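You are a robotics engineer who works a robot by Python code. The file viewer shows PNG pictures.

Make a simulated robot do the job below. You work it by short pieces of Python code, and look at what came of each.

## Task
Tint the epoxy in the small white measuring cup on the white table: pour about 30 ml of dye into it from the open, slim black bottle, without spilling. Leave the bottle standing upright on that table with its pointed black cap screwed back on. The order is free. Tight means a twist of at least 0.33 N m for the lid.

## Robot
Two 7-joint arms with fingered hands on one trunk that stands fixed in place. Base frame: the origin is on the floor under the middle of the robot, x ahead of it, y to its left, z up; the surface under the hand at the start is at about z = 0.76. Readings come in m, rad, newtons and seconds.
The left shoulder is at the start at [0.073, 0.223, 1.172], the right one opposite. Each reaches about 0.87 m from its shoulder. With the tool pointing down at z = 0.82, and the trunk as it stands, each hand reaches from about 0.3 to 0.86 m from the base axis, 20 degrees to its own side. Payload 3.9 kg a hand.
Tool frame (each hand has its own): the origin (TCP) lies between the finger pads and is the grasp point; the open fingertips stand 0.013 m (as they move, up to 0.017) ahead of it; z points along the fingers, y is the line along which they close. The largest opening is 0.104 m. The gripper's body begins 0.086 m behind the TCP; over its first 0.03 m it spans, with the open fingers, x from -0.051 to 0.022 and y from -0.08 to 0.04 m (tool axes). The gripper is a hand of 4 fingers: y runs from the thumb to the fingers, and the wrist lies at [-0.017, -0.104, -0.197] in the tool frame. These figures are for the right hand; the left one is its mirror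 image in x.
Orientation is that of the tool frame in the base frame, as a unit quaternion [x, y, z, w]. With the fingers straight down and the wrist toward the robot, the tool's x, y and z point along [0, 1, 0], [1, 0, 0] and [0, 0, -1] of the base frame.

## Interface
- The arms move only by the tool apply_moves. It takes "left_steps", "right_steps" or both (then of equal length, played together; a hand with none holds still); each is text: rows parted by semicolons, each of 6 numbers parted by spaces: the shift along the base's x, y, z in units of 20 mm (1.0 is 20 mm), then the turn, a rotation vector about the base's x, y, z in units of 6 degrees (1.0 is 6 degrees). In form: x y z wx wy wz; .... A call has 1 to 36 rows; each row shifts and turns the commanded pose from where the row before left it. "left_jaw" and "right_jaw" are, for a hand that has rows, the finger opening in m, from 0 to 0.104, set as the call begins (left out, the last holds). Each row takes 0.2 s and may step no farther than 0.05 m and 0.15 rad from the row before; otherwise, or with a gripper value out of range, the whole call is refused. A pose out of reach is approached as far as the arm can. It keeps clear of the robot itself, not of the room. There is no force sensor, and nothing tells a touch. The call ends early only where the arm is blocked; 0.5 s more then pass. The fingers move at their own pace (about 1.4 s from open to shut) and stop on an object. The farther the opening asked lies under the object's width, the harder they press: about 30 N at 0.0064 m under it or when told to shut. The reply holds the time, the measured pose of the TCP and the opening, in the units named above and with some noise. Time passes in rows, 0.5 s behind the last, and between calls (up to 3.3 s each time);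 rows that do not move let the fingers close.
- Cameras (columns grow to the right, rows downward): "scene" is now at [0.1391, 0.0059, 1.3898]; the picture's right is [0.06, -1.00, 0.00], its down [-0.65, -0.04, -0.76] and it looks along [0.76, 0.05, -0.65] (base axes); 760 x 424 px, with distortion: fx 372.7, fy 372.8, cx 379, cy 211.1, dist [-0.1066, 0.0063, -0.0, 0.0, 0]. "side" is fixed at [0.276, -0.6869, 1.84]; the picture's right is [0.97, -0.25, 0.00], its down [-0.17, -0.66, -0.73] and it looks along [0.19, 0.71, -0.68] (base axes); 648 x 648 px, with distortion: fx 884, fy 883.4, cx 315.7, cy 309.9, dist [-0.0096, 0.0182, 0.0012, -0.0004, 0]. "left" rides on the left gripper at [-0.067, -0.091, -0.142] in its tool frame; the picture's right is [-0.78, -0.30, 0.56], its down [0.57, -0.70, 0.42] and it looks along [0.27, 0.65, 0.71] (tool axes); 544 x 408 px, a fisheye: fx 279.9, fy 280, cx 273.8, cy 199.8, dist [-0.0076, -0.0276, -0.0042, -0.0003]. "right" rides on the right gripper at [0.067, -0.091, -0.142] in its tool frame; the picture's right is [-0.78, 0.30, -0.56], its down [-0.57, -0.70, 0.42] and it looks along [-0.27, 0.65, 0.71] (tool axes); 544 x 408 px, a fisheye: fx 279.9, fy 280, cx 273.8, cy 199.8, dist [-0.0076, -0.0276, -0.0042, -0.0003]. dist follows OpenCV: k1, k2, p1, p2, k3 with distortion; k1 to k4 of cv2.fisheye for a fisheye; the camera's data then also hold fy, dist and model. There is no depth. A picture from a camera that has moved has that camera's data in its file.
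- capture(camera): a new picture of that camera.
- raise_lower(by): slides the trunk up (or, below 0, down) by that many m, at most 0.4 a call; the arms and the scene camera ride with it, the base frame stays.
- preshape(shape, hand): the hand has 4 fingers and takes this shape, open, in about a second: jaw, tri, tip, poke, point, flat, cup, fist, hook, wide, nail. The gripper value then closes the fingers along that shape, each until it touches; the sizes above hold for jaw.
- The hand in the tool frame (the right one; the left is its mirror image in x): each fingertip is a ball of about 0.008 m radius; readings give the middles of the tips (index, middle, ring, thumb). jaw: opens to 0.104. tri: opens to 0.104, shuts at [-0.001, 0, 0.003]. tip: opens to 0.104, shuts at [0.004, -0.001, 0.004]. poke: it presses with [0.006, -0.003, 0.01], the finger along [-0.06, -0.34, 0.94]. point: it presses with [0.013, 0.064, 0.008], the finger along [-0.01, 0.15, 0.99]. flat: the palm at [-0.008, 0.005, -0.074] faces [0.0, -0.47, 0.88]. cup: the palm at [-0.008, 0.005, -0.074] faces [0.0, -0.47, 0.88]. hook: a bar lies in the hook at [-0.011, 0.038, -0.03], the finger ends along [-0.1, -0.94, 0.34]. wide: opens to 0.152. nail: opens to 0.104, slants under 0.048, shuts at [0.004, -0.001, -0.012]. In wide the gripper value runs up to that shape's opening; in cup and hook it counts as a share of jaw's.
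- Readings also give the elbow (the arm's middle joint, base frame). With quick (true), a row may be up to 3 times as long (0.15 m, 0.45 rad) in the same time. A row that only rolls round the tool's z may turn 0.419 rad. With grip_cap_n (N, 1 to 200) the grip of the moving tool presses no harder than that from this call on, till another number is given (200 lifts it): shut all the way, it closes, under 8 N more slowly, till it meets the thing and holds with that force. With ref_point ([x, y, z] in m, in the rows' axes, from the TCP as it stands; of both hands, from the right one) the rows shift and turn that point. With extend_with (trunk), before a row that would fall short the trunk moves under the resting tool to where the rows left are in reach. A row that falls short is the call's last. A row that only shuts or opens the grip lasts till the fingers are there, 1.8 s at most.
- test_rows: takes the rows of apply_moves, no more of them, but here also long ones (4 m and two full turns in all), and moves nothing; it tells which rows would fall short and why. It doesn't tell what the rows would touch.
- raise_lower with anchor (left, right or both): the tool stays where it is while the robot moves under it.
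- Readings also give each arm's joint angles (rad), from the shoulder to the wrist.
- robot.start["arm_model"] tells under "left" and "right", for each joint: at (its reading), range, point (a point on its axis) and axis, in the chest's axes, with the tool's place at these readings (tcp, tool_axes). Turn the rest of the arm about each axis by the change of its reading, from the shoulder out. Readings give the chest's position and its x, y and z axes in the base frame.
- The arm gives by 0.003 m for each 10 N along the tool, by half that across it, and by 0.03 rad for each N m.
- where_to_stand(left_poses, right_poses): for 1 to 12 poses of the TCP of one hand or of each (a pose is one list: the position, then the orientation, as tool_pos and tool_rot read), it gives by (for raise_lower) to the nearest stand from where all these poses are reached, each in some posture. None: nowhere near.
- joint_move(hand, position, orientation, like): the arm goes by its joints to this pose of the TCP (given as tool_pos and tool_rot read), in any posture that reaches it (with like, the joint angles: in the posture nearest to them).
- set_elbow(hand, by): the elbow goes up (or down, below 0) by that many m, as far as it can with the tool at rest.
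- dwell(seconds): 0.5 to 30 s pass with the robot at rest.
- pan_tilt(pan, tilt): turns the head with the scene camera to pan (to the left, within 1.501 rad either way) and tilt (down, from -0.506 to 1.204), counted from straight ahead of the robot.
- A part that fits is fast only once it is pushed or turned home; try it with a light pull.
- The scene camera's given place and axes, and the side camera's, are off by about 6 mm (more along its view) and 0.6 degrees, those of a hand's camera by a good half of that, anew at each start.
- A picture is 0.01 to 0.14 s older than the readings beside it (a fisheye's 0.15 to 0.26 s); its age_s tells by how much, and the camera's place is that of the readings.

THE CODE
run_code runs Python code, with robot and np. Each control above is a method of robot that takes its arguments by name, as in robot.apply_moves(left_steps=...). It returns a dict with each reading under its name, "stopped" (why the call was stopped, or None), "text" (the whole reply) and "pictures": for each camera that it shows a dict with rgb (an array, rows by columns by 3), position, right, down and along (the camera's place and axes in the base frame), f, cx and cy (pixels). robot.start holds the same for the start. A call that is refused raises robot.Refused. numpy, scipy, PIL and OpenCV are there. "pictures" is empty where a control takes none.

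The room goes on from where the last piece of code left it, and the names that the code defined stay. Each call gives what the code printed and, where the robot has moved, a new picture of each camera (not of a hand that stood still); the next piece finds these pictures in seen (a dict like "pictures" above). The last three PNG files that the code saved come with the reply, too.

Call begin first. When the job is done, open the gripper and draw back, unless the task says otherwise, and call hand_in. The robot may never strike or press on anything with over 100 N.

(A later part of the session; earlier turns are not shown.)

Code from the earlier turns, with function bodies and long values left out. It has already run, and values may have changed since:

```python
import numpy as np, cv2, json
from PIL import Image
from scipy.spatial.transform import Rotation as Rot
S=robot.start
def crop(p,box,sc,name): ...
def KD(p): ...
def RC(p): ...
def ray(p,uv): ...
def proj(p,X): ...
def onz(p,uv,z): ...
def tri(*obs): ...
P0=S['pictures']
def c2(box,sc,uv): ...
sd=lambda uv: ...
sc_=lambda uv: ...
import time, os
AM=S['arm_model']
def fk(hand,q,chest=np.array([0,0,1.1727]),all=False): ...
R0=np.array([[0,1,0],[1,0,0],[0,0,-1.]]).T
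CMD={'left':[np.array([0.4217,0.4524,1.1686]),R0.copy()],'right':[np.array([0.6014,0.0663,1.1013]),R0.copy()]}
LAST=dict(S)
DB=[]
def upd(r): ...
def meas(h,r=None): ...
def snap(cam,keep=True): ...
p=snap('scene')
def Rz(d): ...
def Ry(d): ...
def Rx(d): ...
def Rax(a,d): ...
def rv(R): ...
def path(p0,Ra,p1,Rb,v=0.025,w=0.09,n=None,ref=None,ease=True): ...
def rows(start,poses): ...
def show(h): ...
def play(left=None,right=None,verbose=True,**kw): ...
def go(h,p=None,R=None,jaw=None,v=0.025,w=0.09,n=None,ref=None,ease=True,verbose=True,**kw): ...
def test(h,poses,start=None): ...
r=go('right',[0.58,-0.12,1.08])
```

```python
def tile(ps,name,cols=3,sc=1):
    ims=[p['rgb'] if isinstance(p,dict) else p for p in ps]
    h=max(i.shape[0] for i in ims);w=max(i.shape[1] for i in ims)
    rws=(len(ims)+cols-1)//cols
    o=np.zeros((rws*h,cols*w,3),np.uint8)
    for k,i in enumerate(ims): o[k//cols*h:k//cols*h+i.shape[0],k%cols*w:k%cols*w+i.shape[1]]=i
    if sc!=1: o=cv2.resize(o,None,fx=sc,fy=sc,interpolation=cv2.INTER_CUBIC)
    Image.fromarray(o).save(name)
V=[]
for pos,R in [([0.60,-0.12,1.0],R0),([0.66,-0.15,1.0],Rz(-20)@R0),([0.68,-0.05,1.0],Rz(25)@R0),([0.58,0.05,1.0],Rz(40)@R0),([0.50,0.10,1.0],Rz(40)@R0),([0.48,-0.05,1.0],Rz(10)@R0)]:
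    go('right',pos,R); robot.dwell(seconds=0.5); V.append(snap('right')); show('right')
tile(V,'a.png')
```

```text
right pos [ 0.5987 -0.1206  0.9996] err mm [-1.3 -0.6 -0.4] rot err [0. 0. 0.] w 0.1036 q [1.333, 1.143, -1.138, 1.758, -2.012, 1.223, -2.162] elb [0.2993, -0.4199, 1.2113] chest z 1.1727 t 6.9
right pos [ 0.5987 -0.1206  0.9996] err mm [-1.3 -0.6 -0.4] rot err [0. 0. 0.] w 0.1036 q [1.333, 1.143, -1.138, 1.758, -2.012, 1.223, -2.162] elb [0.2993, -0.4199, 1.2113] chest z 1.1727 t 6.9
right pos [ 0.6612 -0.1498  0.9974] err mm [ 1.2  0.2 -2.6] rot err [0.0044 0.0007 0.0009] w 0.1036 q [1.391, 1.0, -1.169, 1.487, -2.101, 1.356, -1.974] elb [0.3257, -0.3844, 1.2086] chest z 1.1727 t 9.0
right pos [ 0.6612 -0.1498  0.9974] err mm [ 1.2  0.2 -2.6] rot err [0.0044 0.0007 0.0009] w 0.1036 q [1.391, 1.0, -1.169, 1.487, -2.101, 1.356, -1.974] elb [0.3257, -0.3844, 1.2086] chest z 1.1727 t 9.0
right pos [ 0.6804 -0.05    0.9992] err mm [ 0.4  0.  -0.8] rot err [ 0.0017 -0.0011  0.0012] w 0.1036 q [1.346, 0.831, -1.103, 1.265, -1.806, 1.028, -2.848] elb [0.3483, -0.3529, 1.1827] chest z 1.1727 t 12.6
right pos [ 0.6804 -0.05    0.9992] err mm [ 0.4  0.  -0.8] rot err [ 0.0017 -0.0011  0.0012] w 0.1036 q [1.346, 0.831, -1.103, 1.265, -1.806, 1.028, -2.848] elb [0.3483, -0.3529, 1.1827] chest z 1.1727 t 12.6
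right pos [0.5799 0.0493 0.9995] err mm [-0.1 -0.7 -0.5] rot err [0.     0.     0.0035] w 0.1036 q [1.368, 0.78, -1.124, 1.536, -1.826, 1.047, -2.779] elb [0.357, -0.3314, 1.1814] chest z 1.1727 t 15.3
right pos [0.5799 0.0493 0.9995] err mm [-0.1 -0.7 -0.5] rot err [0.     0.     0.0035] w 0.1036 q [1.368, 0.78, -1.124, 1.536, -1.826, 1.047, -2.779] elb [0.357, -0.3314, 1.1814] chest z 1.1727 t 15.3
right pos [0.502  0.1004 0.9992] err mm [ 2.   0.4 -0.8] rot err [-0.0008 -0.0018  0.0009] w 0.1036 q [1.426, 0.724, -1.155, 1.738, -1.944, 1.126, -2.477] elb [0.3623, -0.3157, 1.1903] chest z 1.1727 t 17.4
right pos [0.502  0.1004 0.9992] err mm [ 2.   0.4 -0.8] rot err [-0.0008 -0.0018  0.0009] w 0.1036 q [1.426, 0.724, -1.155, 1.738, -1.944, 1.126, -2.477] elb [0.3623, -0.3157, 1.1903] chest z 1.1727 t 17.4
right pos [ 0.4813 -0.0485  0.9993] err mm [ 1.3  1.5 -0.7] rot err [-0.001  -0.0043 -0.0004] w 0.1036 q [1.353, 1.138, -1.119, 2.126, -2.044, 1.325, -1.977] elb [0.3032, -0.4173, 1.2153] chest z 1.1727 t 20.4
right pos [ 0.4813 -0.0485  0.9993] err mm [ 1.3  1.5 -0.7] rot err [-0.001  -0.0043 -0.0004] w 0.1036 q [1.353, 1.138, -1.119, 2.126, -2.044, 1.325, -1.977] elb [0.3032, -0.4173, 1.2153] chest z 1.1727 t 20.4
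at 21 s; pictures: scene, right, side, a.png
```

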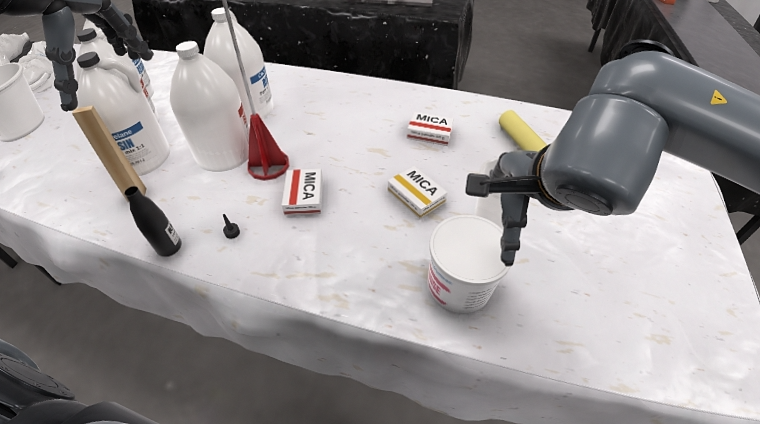

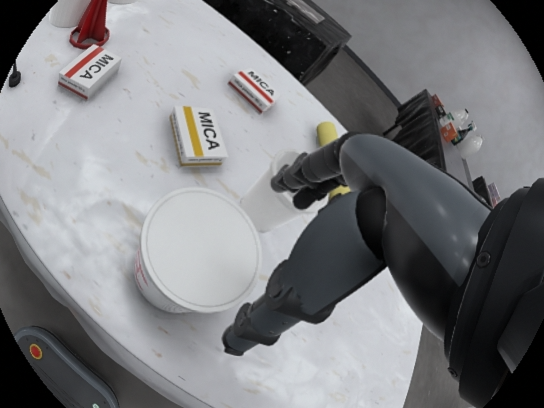

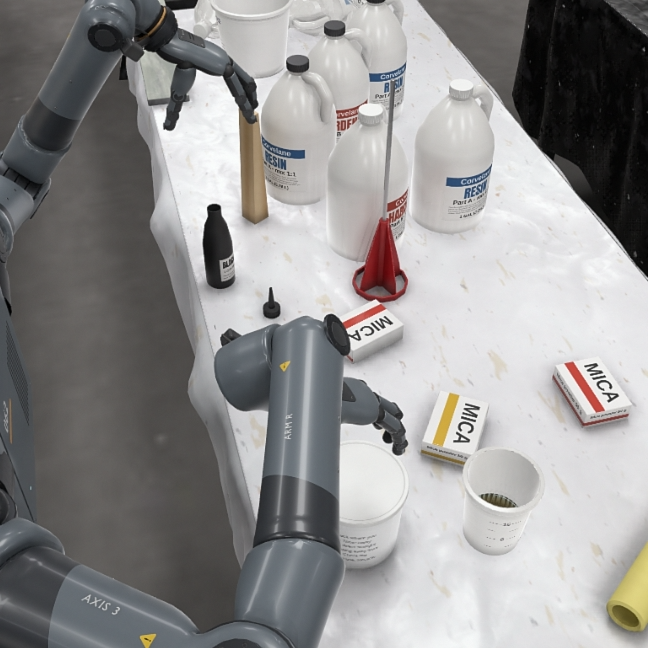

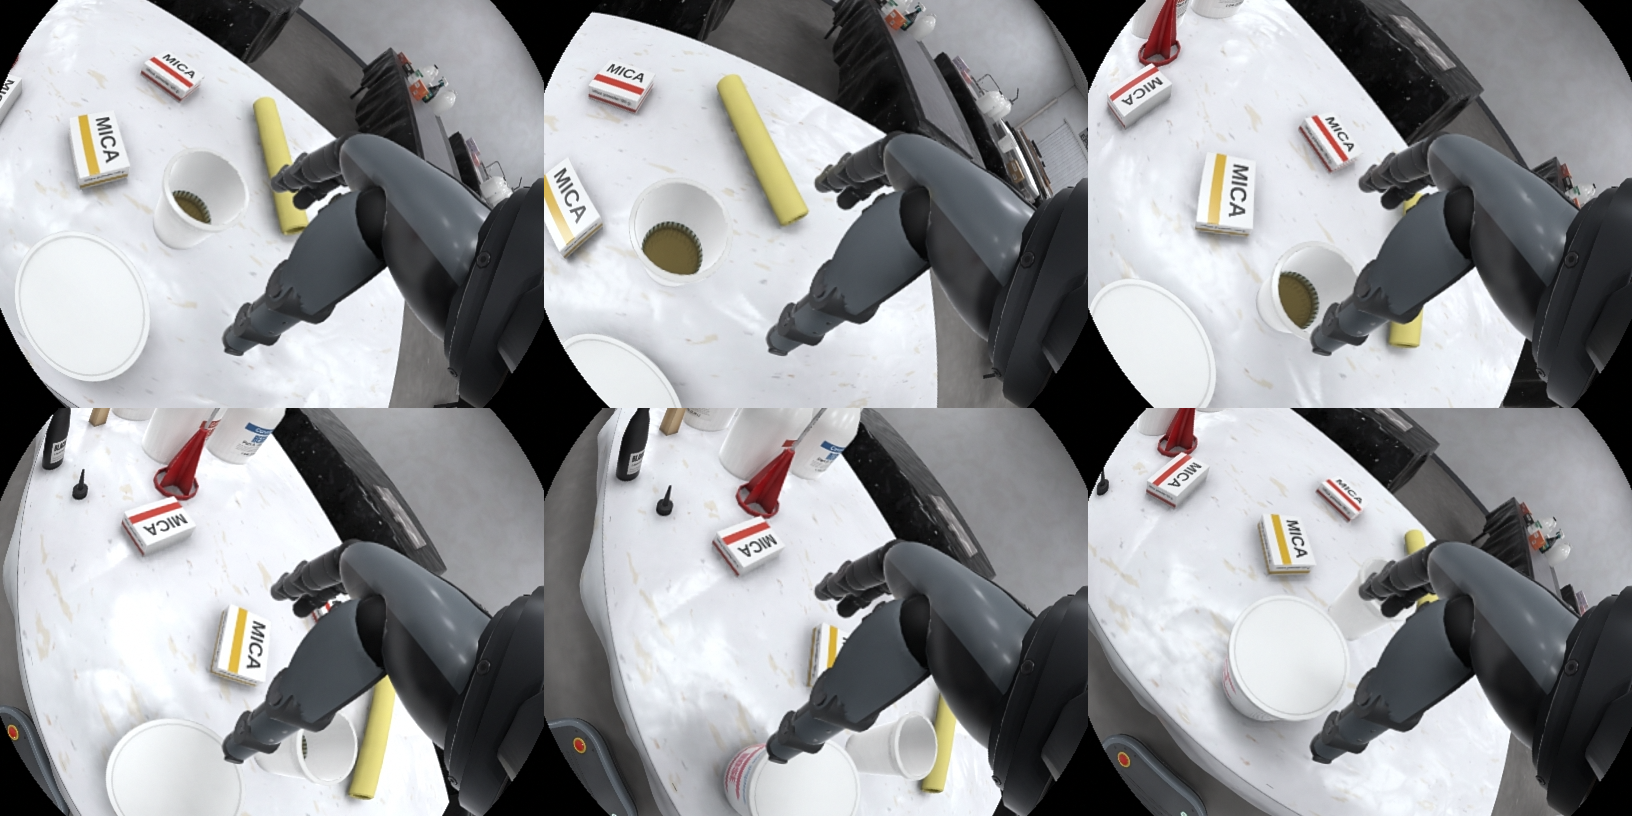

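```python
V=[]
for pos,R in [([0.52,-0.15,1.02],Ry(-25)@R0),([0.50,-0.20,1.02],Rx(20)@R0),([0.45,-0.38,1.05],R0)]:
    go('right',pos,R); robot.dwell(seconds=0.5); V.append(snap('right'))
snap('side');snap('scene')
for pos,R in [([0.44,0.36,1.05],R0),([0.45,0.30,0.98],Rz(30)@R0),([0.50,0.25,0.98],Rz(-10)@R0)]:
    go('left',pos,R); robot.dwell(seconds=0.5); V.append(snap('left'))
tile(V,'a.png')
```

```text
right pos [ 0.5192 -0.1511  1.019 ] err mm [-0.8 -1.1 -1. ] rot err [ 0.0044  0.0016 -0.0005] w 0.1036 q [1.21, 1.504, -1.084, 2.405, -2.506, 1.183, -1.681] elb [0.214, -0.4783, 1.2335] chest z 1.1727 t 22.7
right pos [ 0.4988 -0.2004  1.0191] err mm [-1.2 -0.4 -0.9] rot err [-0.0009 -0.0044  0.0007] w 0.1036 q [1.114, 1.812, -1.131, 2.131, -1.531, 0.688, -2.337] elb [0.1361, -0.4961, 1.2607] chest z 1.1727 t 25.6
right pos [ 0.4492 -0.3805  1.0494] err mm [-0.8 -0.5 -0.6] rot err [ 0.0028 -0.0028  0.    ] w 0.1036 q [1.075, 2.272, -1.199, 2.121, -1.258, 0.712, -2.969] elb [0.0136, -0.4679, 1.312] chest z 1.1727 t 29.0
left pos [0.4393 0.3606 1.0498] err mm [-0.7  0.6 -0.2] rot err [0. 0. 0.] w 0.1038 q [-0.183, 1.126, 0.485, 2.47, 1.119, -1.555, 0.579] elb [0.0584, 0.4917, 1.0649] chest z 1.1729 t 31.9
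left pos [0.4496 0.3002 0.9795] err mm [-0.4  0.2 -0.5] rot err [-0.0027 -0.0007  0.0017] w 0.1038 q [-1.134, 1.957, 0.929, 2.51, 0.895, -1.21, 1.772] elb [0.102, 0.4905, 1.2713] chest z 1.173 t 34.6
left pos [0.5005 0.2496 0.9794] err mm [ 0.5 -0.4 -0.6] rot err [0.0018 0.0041 0.0004] w 0.1038 q [-0.939, 2.082, 0.747, 2.339, 1.072, -0.686, 1.108] elb [0.1287, 0.4781, 1.2919] chest z 1.1731 t 37.9
at 38 s; pictures: scene, right, left, side, a.png
```

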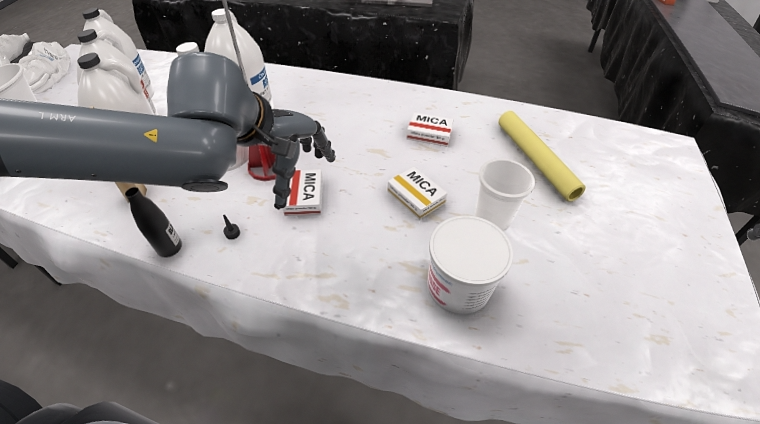

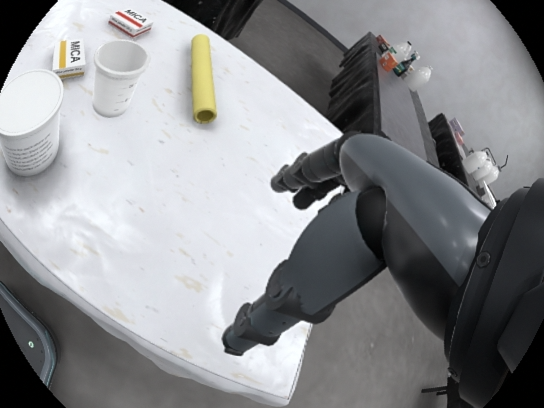

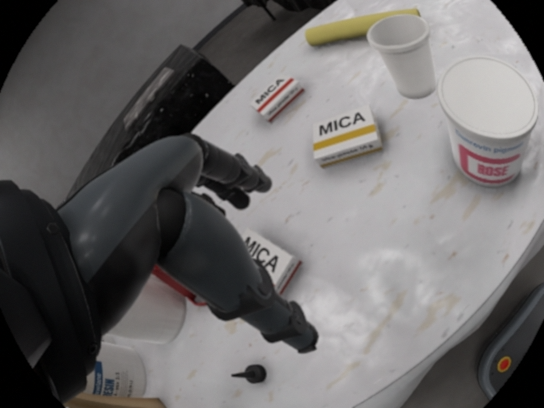

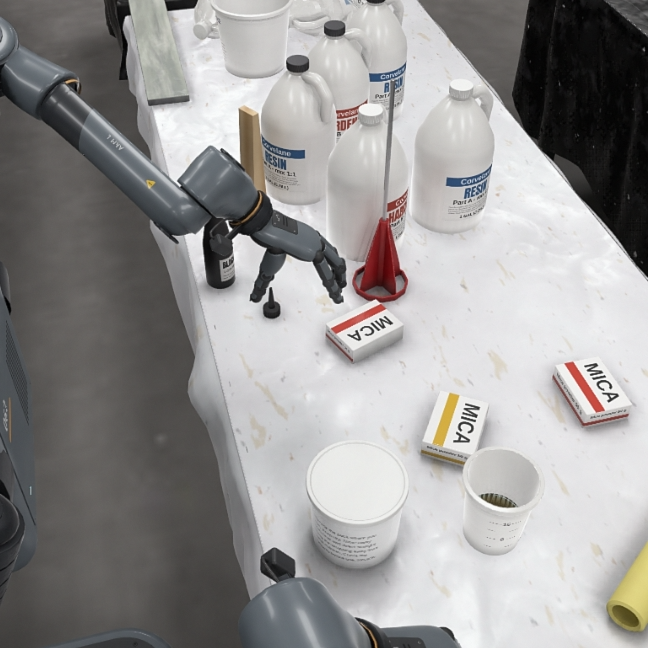

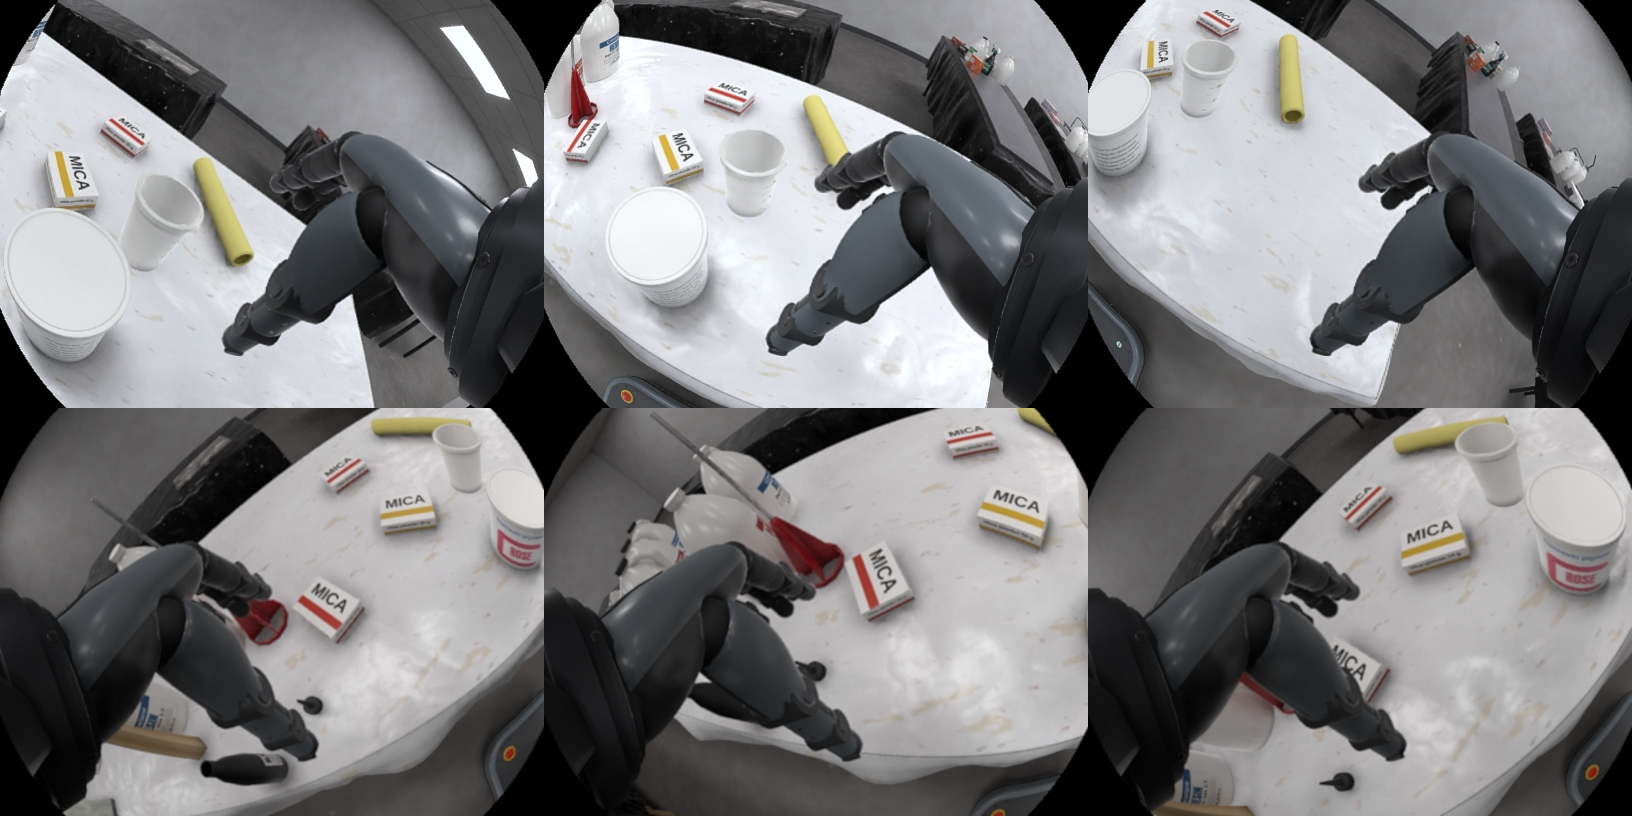

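```python
V=[]
for pos,R in [([0.55,0.20,0.92],Rz(-30)@R0),([0.50,0.22,0.90],Rx(15)@Ry(-10)@R0),([0.48,0.36,0.96],Rz(-25)@R0),([0.50,0.48,1.01],Rz(0)@R0),([0.47,0.52,1.02],Rx(20)@Rz(10)@R0)]:
    go('left',pos,R); robot.dwell(seconds=0.5); V.append(snap('left'))
tile(V,'a.png')
def ortho(p,z=0.76,x0=0.33,x1=1.05,y0=-0.4,y1=0.8,res=0.001):
    xs=np.arange(x1,x0,-res); ys=np.arange(y1,y0,-res)
    X,Y=np.meshgrid(xs,ys,indexing='ij')
    uv=fproj(p,np.stack([X,Y,np.full_like(X,z)],-1)).astype(np.float32)
    return cv2.remap(p['rgb'],uv[...,0],uv[...,1],cv2.INTER_CUBIC)
def cproj(p,c):
    D=p['dist']
    if p['model']=='fisheye':
        r=np.maximum(np.hypot(c[...,0],c[...,1]),1e-9); th=np.arctan2(r,c[...,2]); t2=th*th
        td=th*(1+t2*(D[0]+t2*(D[1]+t2*(D[2]+t2*D[3]))))
        td=np.where(th>1.45,5,td)
        x=td*c[...,0]/r;y=td*c[...,1]/r
    else:
        zz=np.maximum(c[...,2],1e-3); a=c[...,0]/zz;b=c[...,1]/zz;r2=a*a+b*b
        k=1+r2*(D[0]+r2*(D[1]+r2*D[4])); k=np.where(r2>2.8,5,k)
        x=a*k+2*D[2]*a*b+D[3]*(r2+2*a*a); y=b*k+D[2]*(r2+2*b*b)+2*D[3]*a*b
    return np.stack([p['cx']+p['f']*x,p['cy']+p['fy']*y],-1)
def fproj(p,X): return cproj(p,(np.asarray(X,float)-p['position'])@RC(p).T)
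print([(p['id'],p['cam']) for p in DB])
tile([ortho(DB[i]) for i in (15,16,10,21)],'b.png',cols=2,sc=0.8)
```

```text
left pos [0.5509 0.2003 0.9183] err mm [ 0.9  0.3 -1.7] rot err [-0.0017 -0.001   0.    ] w 0.1038 q [-1.021, 2.494, 0.625, 2.059, 1.066, -0.211, 1.021] elb [0.2207, 0.413, 1.3208] chest z 1.1724 t 40.1
left pos [0.4995 0.2192 0.8994] err mm [-0.5 -0.8 -0.6] rot err [0.     0.0029 0.0019] w 0.1038 q [-1.117, 2.506, 0.616, 2.327, 0.358, -0.988, 1.936] elb [0.2297, 0.4148, 1.3066] chest z 1.1721 t 42.9
left pos [0.4801 0.3588 0.9601] err mm [ 0.1 -1.2  0.1] rot err [ 0.0011 -0.0017 -0.0001] w 0.1038 q [-0.586, 1.662, 0.443, 2.231, 1.511, -0.757, 0.138] elb [0.0538, 0.5109, 1.2086] chest z 1.1724 t 45.7
left pos [0.5002 0.4794 1.0111] err mm [ 0.2 -0.6  1.1] rot err [ 0.      0.0057 -0.0028] w 0.1038 q [-0.578, 1.588, 0.578, 2.023, 1.419, -0.96, 0.367] elb [0.0433, 0.5134, 1.1916] chest z 1.1724 t 48.2
left pos [0.4701 0.5197 1.0197] err mm [ 0.1 -0.3 -0.3] rot err [-0.0037 -0.0003 -0.005 ] w 0.1038 q [-0.737, 1.515, 0.658, 2.196, 0.892, -1.108, 0.625] elb [0.0171, 0.512, 1.1814] chest z 1.1712 t 50.4
[(0, 'scene'), (1, 'right'), (2, 'left'), (3, 'side'), (4, 'scene'), (5, 'right'), (6, 'right'), (7, 'right'), (8, 'right'), (9, 'right'), (10, 'right'), (11, 'right'), (12, 'right'), (13, 'right'), (14, 'right'), (15, 'side'), (16, 'scene'), (17, 'left'), (18, 'left'), (19, 'left'), (20, 'left'), (21, 'left'), (22, 'left'), (23, 'left'), (24, 'left')]
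at 51 s; pictures: scene, left, side, a.png, b.png
```

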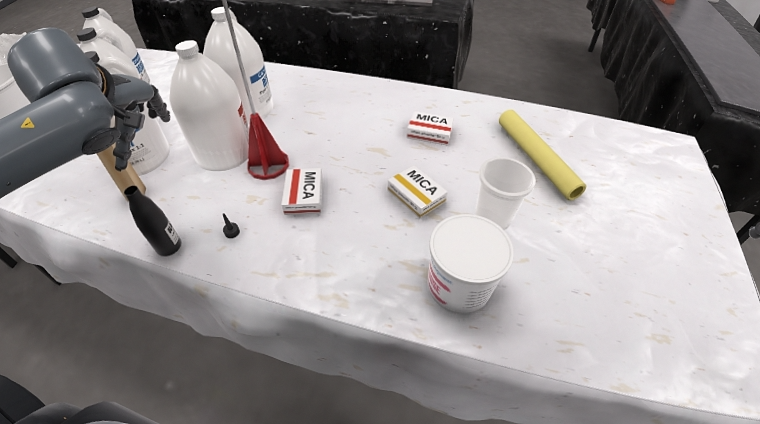

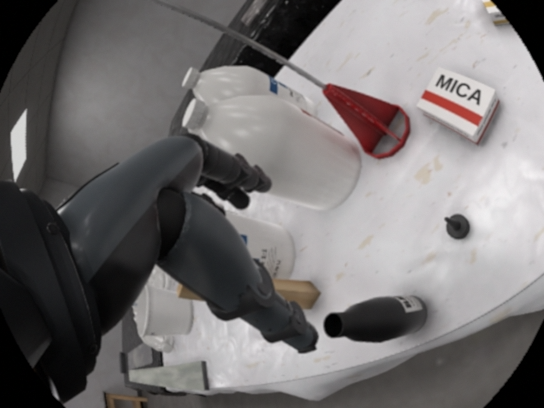

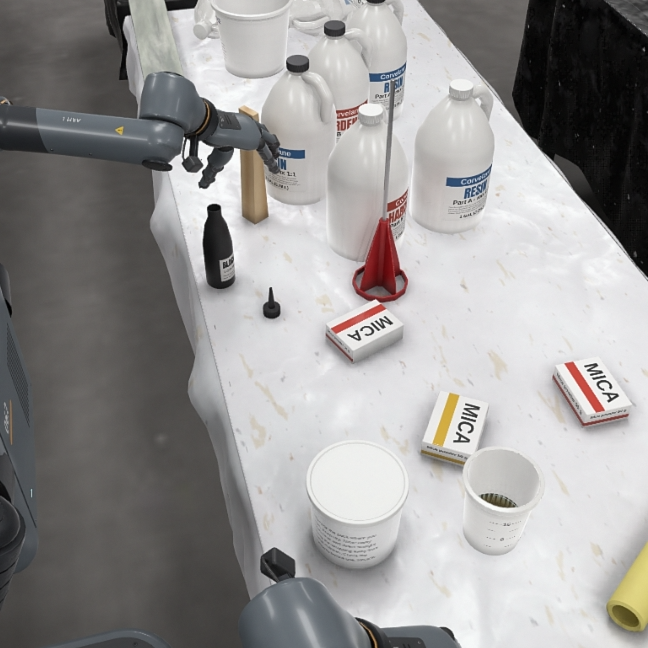

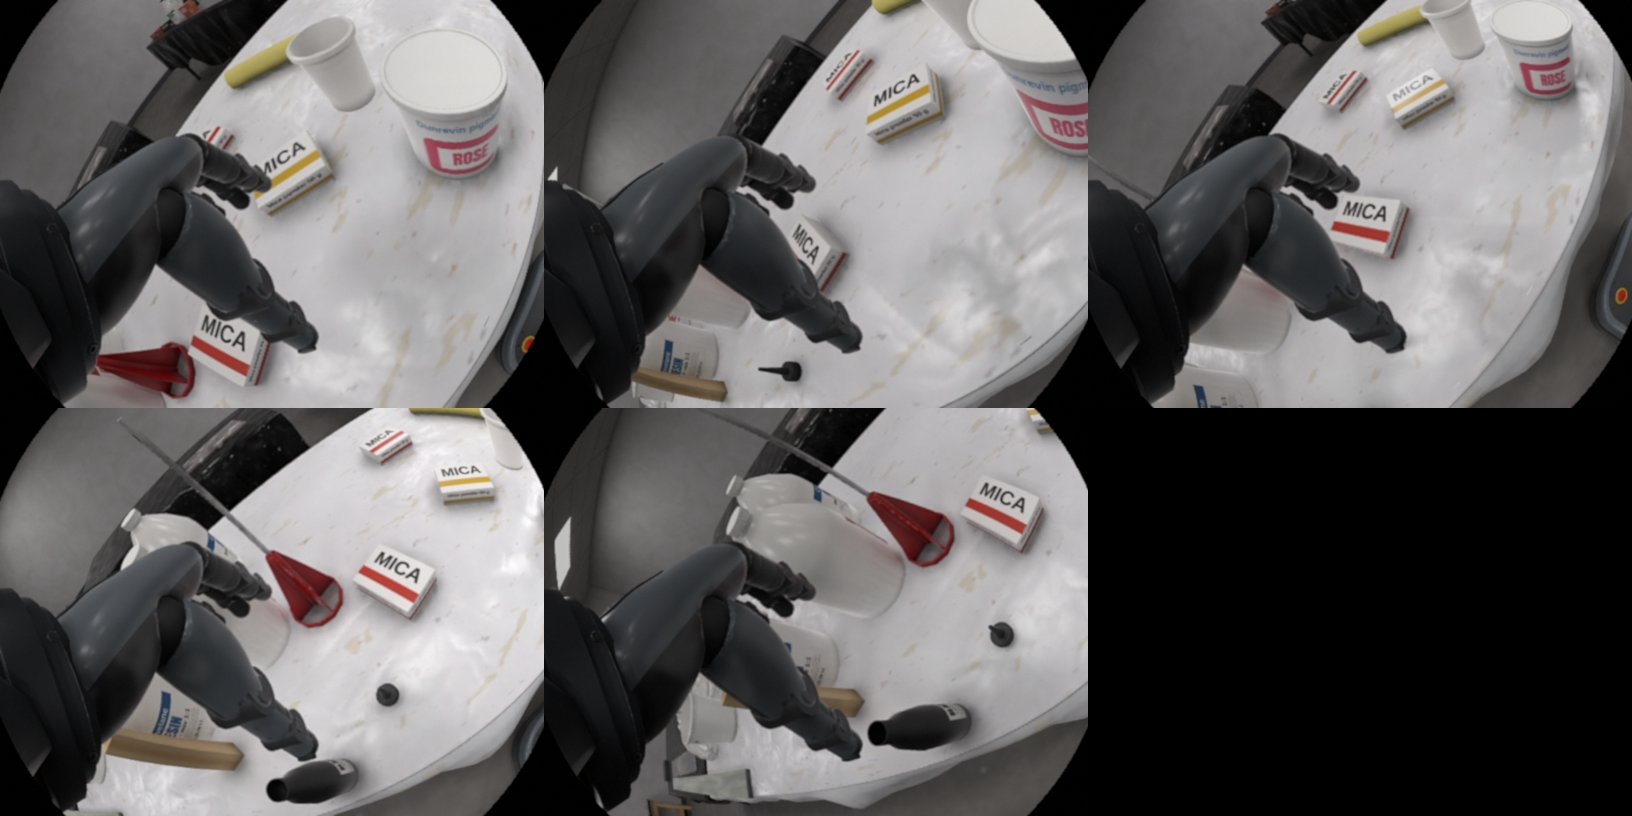

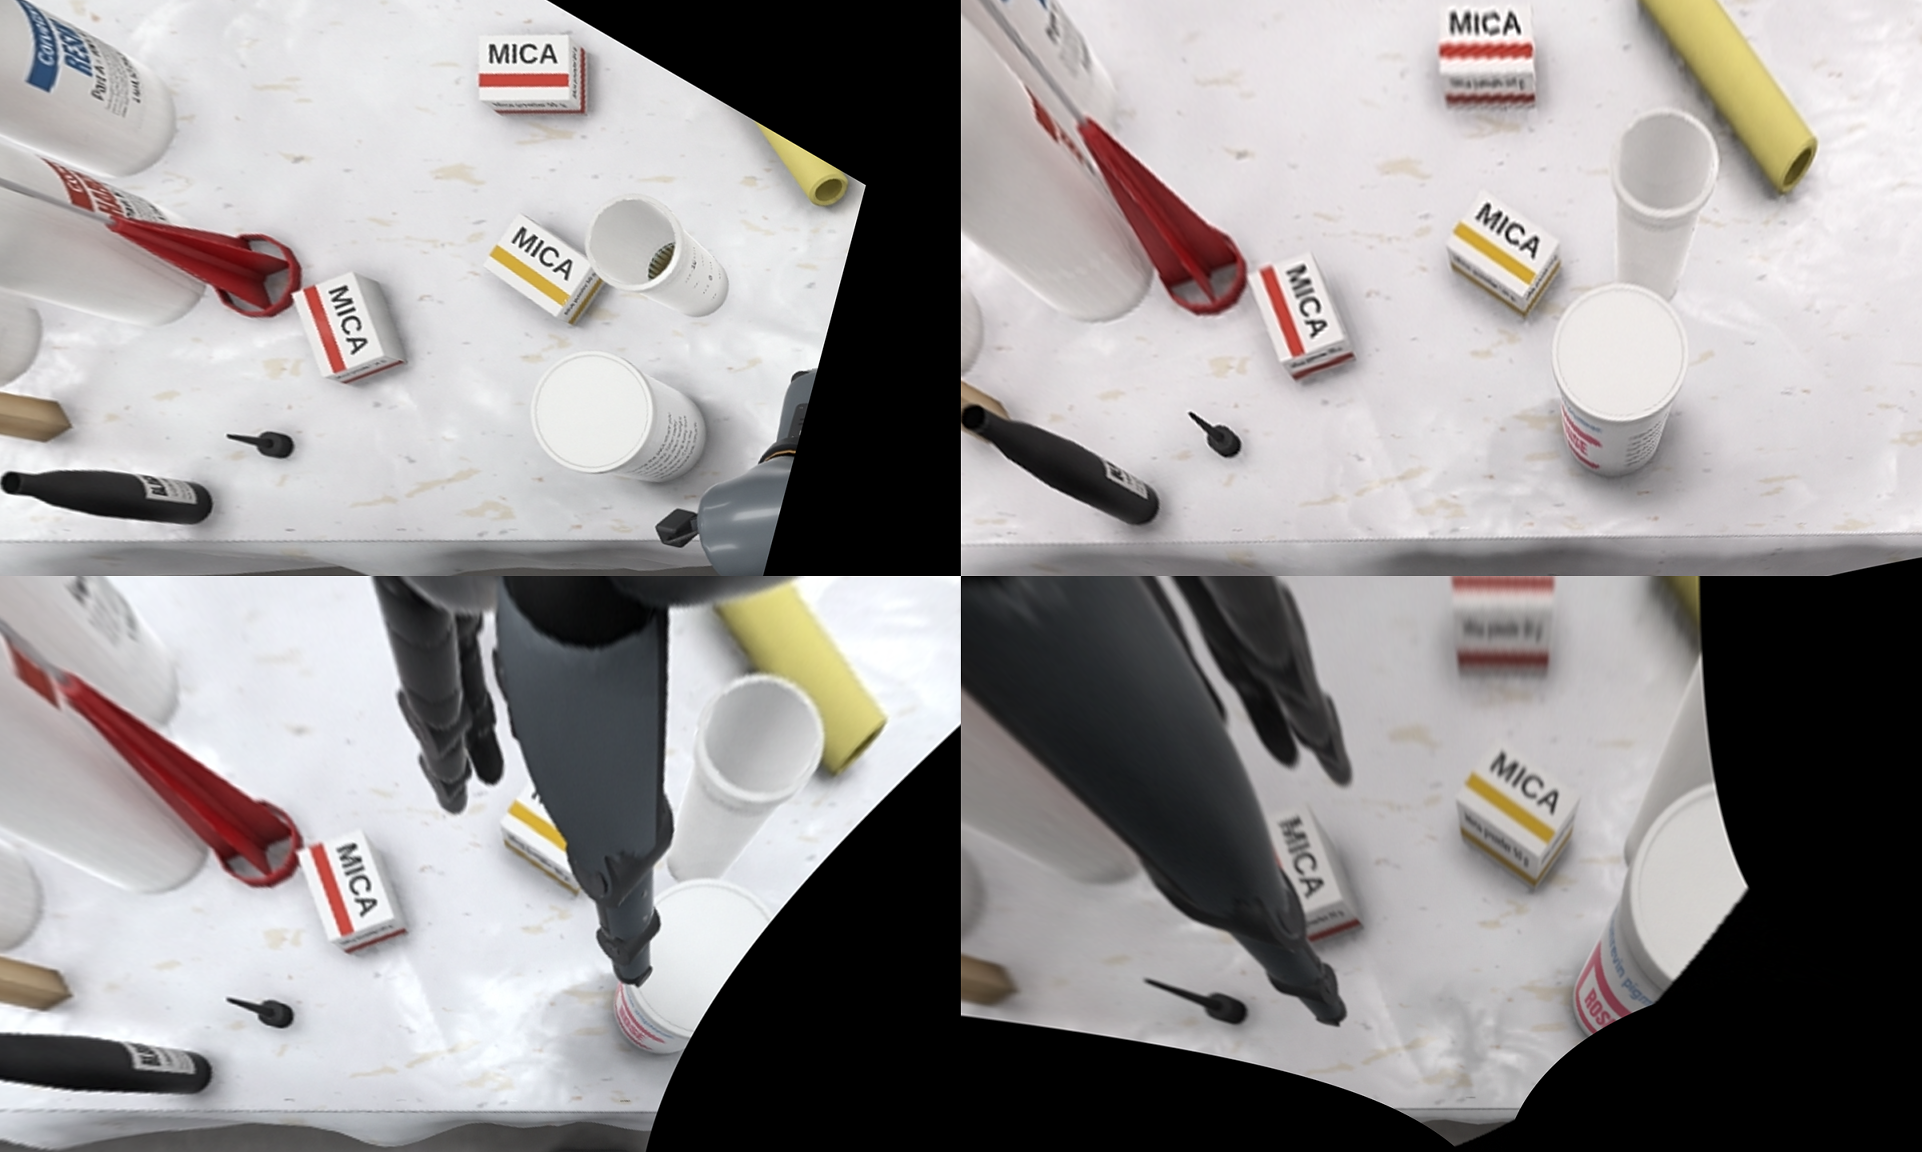

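```python
from scipy.optimize import least_squares
from scipy.sparse import lil_matrix
CAL={c:np.zeros(6) for c in('scene','side','left','right')}
def cal(p,cam=None,x=None,dx=None):
    cam=cam or p['cam']; x=CAL[cam] if x is None else x
    if dx is not None: x=x+dx
    q=dict(p); q['cam']=cam
    R=RC(p); u,_,vt=np.linalg.svd(R); R=u@vt
    q['position']=np.array(p['position'])+R.T@x[:3]
    R2=Rot.from_rotvec(x[3:]).as_matrix().T@R
    q['right'],q['down'],q['along']=R2
    return q
X0,X1,Y0,Y1=0.385,1.1,-0.45,0.8
def feat(p,z,box=False):
    o=ortho(p,z,X0,X1,Y0,Y1).astype(np.float32)
    if box:
        g=o[...,1]+o[...,2]; m=np.ones_like(g)
        return cv2.GaussianBlur(g,(0,0),1.3)-cv2.GaussianBlur(g,(0,0),6),m
    m=(o.min(2)>110).astype(np.float32); m=cv2.erode(m,np.ones((9,9)))
    g=np.log(o[...,2]+5)*1.0+1.0*(np.log(o[...,2]+5)-np.log(o[...,0]+5))
    a=cv2.GaussianBlur(g,(0,0),1.6); b=cv2.GaussianBlur(g*m,(0,0),6)/np.maximum(cv2.GaussianBlur(m,(0,0),6),1e-3)
    return np.clip(a-b,-.15,.08)*m,m
def match(fr,f,m,i,j,h,s,thr):
    if i-h-s<0 or j-h-s<0 or i+h+s>=f.shape[0] or j+h+s>=f.shape[1]: 
        f=np.pad(f,h+s);m=np.pad(m,h+s); ii,jj=i+h+s,j+h+s
    else: ii,jj=i,j
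    if m[ii-h:ii+h+1,jj-h:jj+h+1].mean()<0.97: return None
    c=cv2.matchTemplate(f[ii-h-s:ii+h+s+1,jj-h-s:jj+h+s+1],fr[i-h:i+h+1,j-h:j+h+1],cv2.TM_CCOEFF_NORMED)
    a,b=np.unravel_index(np.argmax(c),c.shape)
    if c[a,b]<thr or a in(0,2*s) or b in(0,2*s): return None
    da=.5*(c[a-1,b]-c[a+1,b])/(c[a-1,b]-2*c[a,b]+c[a+1,b]); db=.5*(c[a,b-1]-c[a,b+1])/(c[a,b-1]-2*c[a,b]+c[a,b+1])
    return i+a-s+da,j+b-s+db,c[a,b]
def gather(ids,ZT,ZB,s,refs=(15,16)):
    ps={k:cal(DB[k]) for k in ids}
    F={k:feat(ps[k],ZT) for k in ids}; FB={k:feat(ps[k],ZB,True) for k in ids}
    pts=[];obs=[];h=22
    for ref in refs:
        fr,mr=F[ref]
        ev=cv2.cornerMinEigenVal(fr,15)*cv2.erode(mr,np.ones((2*h+1,2*h+1)))
        ev[:h+1]=0;ev[-h-1:]=0;ev[:,:h+1]=0;ev[:,-h-1:]=0
        for n in range(110):
            i,j=np.unravel_index(np.argmax(ev),ev.shape); ev[max(0,i-32):i+33,max(0,j-32):j+33]=0
            o=[]
            for k in ids:
                r=match(fr,*F[k],i,j,h,s,0.68)
                if r: o.append((k,fproj(ps[k],[X1-r[0]*.001,Y1-r[1]*.001,ZT])))
            if len(o)>=5:
                obs+=[(len(pts),k,uv) for k,uv in o]; pts.append([X1-i*.001,Y1-j*.001,ZT,0])
    for (u,v) in [(373,322),(595,385),(468,425)]:
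        X=onz(ps[15],(u,v),ZB); i=int(round((X1-X[0])/.001)); j=int(round((Y1-X[1])/.001)); o=[]
        for k in ids:
            r=match(FB[15][0],*FB[k],i,j,22,s,0.7)
            if r: o.append((k,fproj(ps[k],[X1-r[0]*.001,Y1-r[1]*.001,ZB])))
        obs+=[(len(pts),k,uv) for k,uv in o]; pts.append([X1-i*.001,Y1-j*.001,ZB,1])
    return np.array(pts),obs
CN=['scene','side','left','right']
def ba(ids,pts,obs,ZT,ZB):
    ix={k:n for n,k in enumerate(ids)}; nI=len(ids); nP=len(pts)
    op=np.array([o[0] for o in obs]); ok=np.array([o[1] for o in obs]); ouv=np.array([o[2] for o in obs])
    sel={k:np.where(ok==k)[0] for k in ids}
    def unpack(x): return x[:24].reshape(4,6),x[24:26],x[26:26+6*nI].reshape(nI,6),x[26+6*nI:].reshape(nP,2)
    pri=np.array([[.006]*3+[.01]*3]*2+[[.003]*3+[.006]*3]*2)
    pi=np.array([([.0003]*3+[.001]*3) if DB[k]['cam']!='side' else [1e-5]*6 for k in ids])
    def f(x):
        C,Z,I,P=unpack(x); X=np.c_[P,Z[pts[:,3].astype(int)]]; e=np.zeros((len(obs),2))
        for k in ids:
            if len(sel[k]): e[sel[k]]=fproj(cal(DB[k],x=C[CN.index(DB[k]['cam'])]+I[ix[k]]),X[op[sel[k]]])-ouv[sel[k]]
        e=e/0.35; r=np.linalg.norm(e,axis=1)+1e-9
        e=e*(np.sqrt(4*np.log1p(r*r/4))/r)[:,None]
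        return np.r_[e.ravel(),(C/pri).ravel(),(I/pi).ravel()]
    x=np.r_[np.array([CAL[c] for c in CN]).ravel(),ZT,ZB,np.zeros(6*nI),pts[:,:2].ravel()]
    n=len(x); r0=f(x)
    for it in range(14):
        J=np.zeros((len(r0),n))
        for a in range(26+6*nI):
            d=x.copy();d[a]+=1e-6;J[:,a]=(f(d)-r0)/1e-6
        for c in range(2):
            d=x.copy();d[26+6*nI+c::2]+=1e-6;g=(f(d)-r0)/1e-6
            J[np.arange(2*len(obs)),26+6*nI+2*np.repeat(op,2)+c]=g[:2*len(obs)]
        H=J.T@J; dx=-np.linalg.solve(H+1e-3*np.eye(n),J.T@r0); st=1
        while st>0.01:
            r1=f(x+st*dx)
            if r1@r1<r0@r0: break
            st/=2
        x=x+st*dx; dd=r0@r0-r1@r1; r0=r1
        if dd<0.3: break
    C,Z,I,P=unpack(x); sdv=np.sqrt(np.diag(np.linalg.inv(H+1e-3*np.eye(n))))
    e=np.linalg.norm(r0[:2*len(obs)].reshape(-1,2),axis=1)*.35
    print('it',it,'nobs',len(obs),'pts',nP,'median',np.median(e),'frac>0.8',(e>0.8).mean(),'Z',Z,sdv[24:26])
    for c in range(4): print(CN[c],C[c],sdv[6*c:6*c+6]); CAL[CN[c]]=C[c].copy()
    print({k:(len(sel[k]),round(float(np.median(e[sel[k]])),2)) for k in ids if len(sel[k])})
    return Z,I,P
ids=[k for k in range(25) if k not in(3,4)]
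t=time.time()
ZT,ZB=0.76,0.79
pts,obs=gather(ids,ZT,ZB,22)
(ZT,ZB),I,P=ba(ids,pts,obs,ZT,ZB); print(time.time()-t)
```

```text
it 8 nobs 1868 pts 154 median 0.15765780357258807 frac>0.8 0.03854389721627409 Z [0.7589 0.7938] [0.0006 0.0007]
scene [ 0.0052  0.002   0.0062 -0.0011  0.0113  0.0088] [0.0005 0.0007 0.0007 0.0009 0.001  0.0009]
side [ 0.0041 -0.0023 -0.0027 -0.0004  0.0018  0.0017] [0.0011 0.0011 0.001  0.0006 0.0008 0.0006]
left [ 0.0016  0.0011 -0.003  -0.0004  0.0069 -0.001 ] [0.0005 0.0004 0.0005 0.0006 0.0006 0.0006]
right [-0.      0.0014 -0.001   0.002   0.0022  0.0001] [0.0005 0.0004 0.0005 0.0006 0.0006 0.0006]
{0: (133, 0.14), 1: (86, 0.15), 2: (93, 0.15), 5: (84, 0.17), 6: (76, 0.15), 7: (47, 0.17), 8: (76, 0.16), 9: (91, 0.14), 10: (80, 0.26), 11: (92, 0.15), 12: (63, 0.14), 13: (97, 0.16), 14: (46, 0.15), 15: (123, 0.13), 16: (132, 0.16), 17: (83, 0.16), 18: (85, 0.15), 19: (73, 0.21), 20: (44, 0.17), 21: (64, 0.21), 22: (65, 0.21), 23: (82, 0.15), 24: (53, 0.14)}
24.900243520736694
at 51 s; pictures: none, as the robot has not moved
```

```python
pts,obs=gather(ids,ZT,ZB,5)
(ZT,ZB),I,P=ba(ids,pts,obs,ZT,ZB)
for n,k in enumerate(ids): DB[k]['dx']=I[n]
def C(k):
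    p=DB[k] if isinstance(k,(int,np.integer)) else k
    return cal(p,dx=p.get('dx'))
def view(p,X,half,size=500,up=(0,0,1),gamma=1,draw=None):
    "rectified look at X; returns image and virtual pinhole camera"
    X=np.array(X,float); a=X-p['position']; d=np.linalg.norm(a); a/=d
    r=np.cross(a,up); r/=np.linalg.norm(r); dn=np.cross(a,r); f=size/2/(half/d)
    v=dict(position=p['position'],right=r,down=dn,along=a,f=f,fy=f,cx=(size-1)/2,cy=(size-1)/2,dist=np.zeros(5),model='radial',cam='v')
    U,Vv=np.meshgrid(np.arange(size),np.arange(size))
    W=p['position']+a+((U-v['cx'])/f)[...,None]*r+((Vv-v['cy'])/f)[...,None]*dn
    uv=fproj(p,W).astype(np.float32)
    im=cv2.remap(p['rgb'],uv[...,0],uv[...,1],cv2.INTER_CUBIC)
    if gamma!=1: im=(255*(im/255.)**gamma).astype(np.uint8)
    v['rgb']=im
    if draw is not None:
        for L in draw: 
            for q in fproj(v,np.array(L).reshape(-1,3)): cv2.circle(im,(int(round(q[0]*8)),int(round(q[1]*8))),8,(255,0,0),-1,cv2.LINE_AA,3)
    return v
def circ(c,r,n=40,a=(0,0,1)):
    a=np.array(a,float);a/=np.linalg.norm(a); u=np.cross(a,[1,0,0] if abs(a[0])<.9 else [0,1,0]);u/=np.linalg.norm(u);w=np.cross(a,u)
    t=np.linspace(0,2*np.pi,n,endpoint=False)
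    return np.array(c)+r*(np.cos(t)[:,None]*u+np.sin(t)[:,None]*w)
tile([view(C(k),[0.425,0.575,0.84],0.1,600,gamma=0.7) for k in (15,16,0,10,24,17)],'a.png')
tile([view(C(k),[0.498,0.462,0.785],0.04,500,gamma=0.6) for k in (15,16,10,21,19,24)],'b.png')
tile([view(C(k),[0.70,-0.063,0.83],0.08,600) for k in (15,16,6,7,14,20)],'c.png')
```

```text
it 3 nobs 1934 pts 159 median 0.14978549026015753 frac>0.8 0.016028955532574975 Z [0.759  0.7939] [0.0006 0.0007]
scene [ 0.0054  0.0018  0.0062 -0.0013  0.011   0.0088] [0.0005 0.0007 0.0007 0.0009 0.0009 0.0009]
side [ 0.0042 -0.0022 -0.0024 -0.0002  0.0017  0.0017] [0.0011 0.001  0.001  0.0006 0.0008 0.0006]
left [ 0.0016  0.001  -0.003  -0.0006  0.007  -0.001 ] [0.0005 0.0004 0.0005 0.0006 0.0006 0.0006]
right [-0.      0.0013 -0.001   0.0019  0.0021  0.0001] [0.0005 0.0004 0.0005 0.0006 0.0006 0.0006]
{0: (138, 0.13), 1: (85, 0.15), 2: (95, 0.14), 5: (87, 0.15), 6: (72, 0.14), 7: (44, 0.16), 8: (81, 0.14), 9: (96, 0.15), 10: (88, 0.24), 11: (103, 0.16), 12: (64, 0.13), 13: (96, 0.17), 14: (45, 0.14), 15: (129, 0.13), 16: (148, 0.13), 17: (83, 0.11), 18: (91, 0.15), 19: (71, 0.2), 20: (48, 0.21), 21: (64, 0.16), 22: (69, 0.19), 23: (83, 0.15), 24: (54, 0.12)}
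at 51 s; pictures: a.png, b.png, c.png
```

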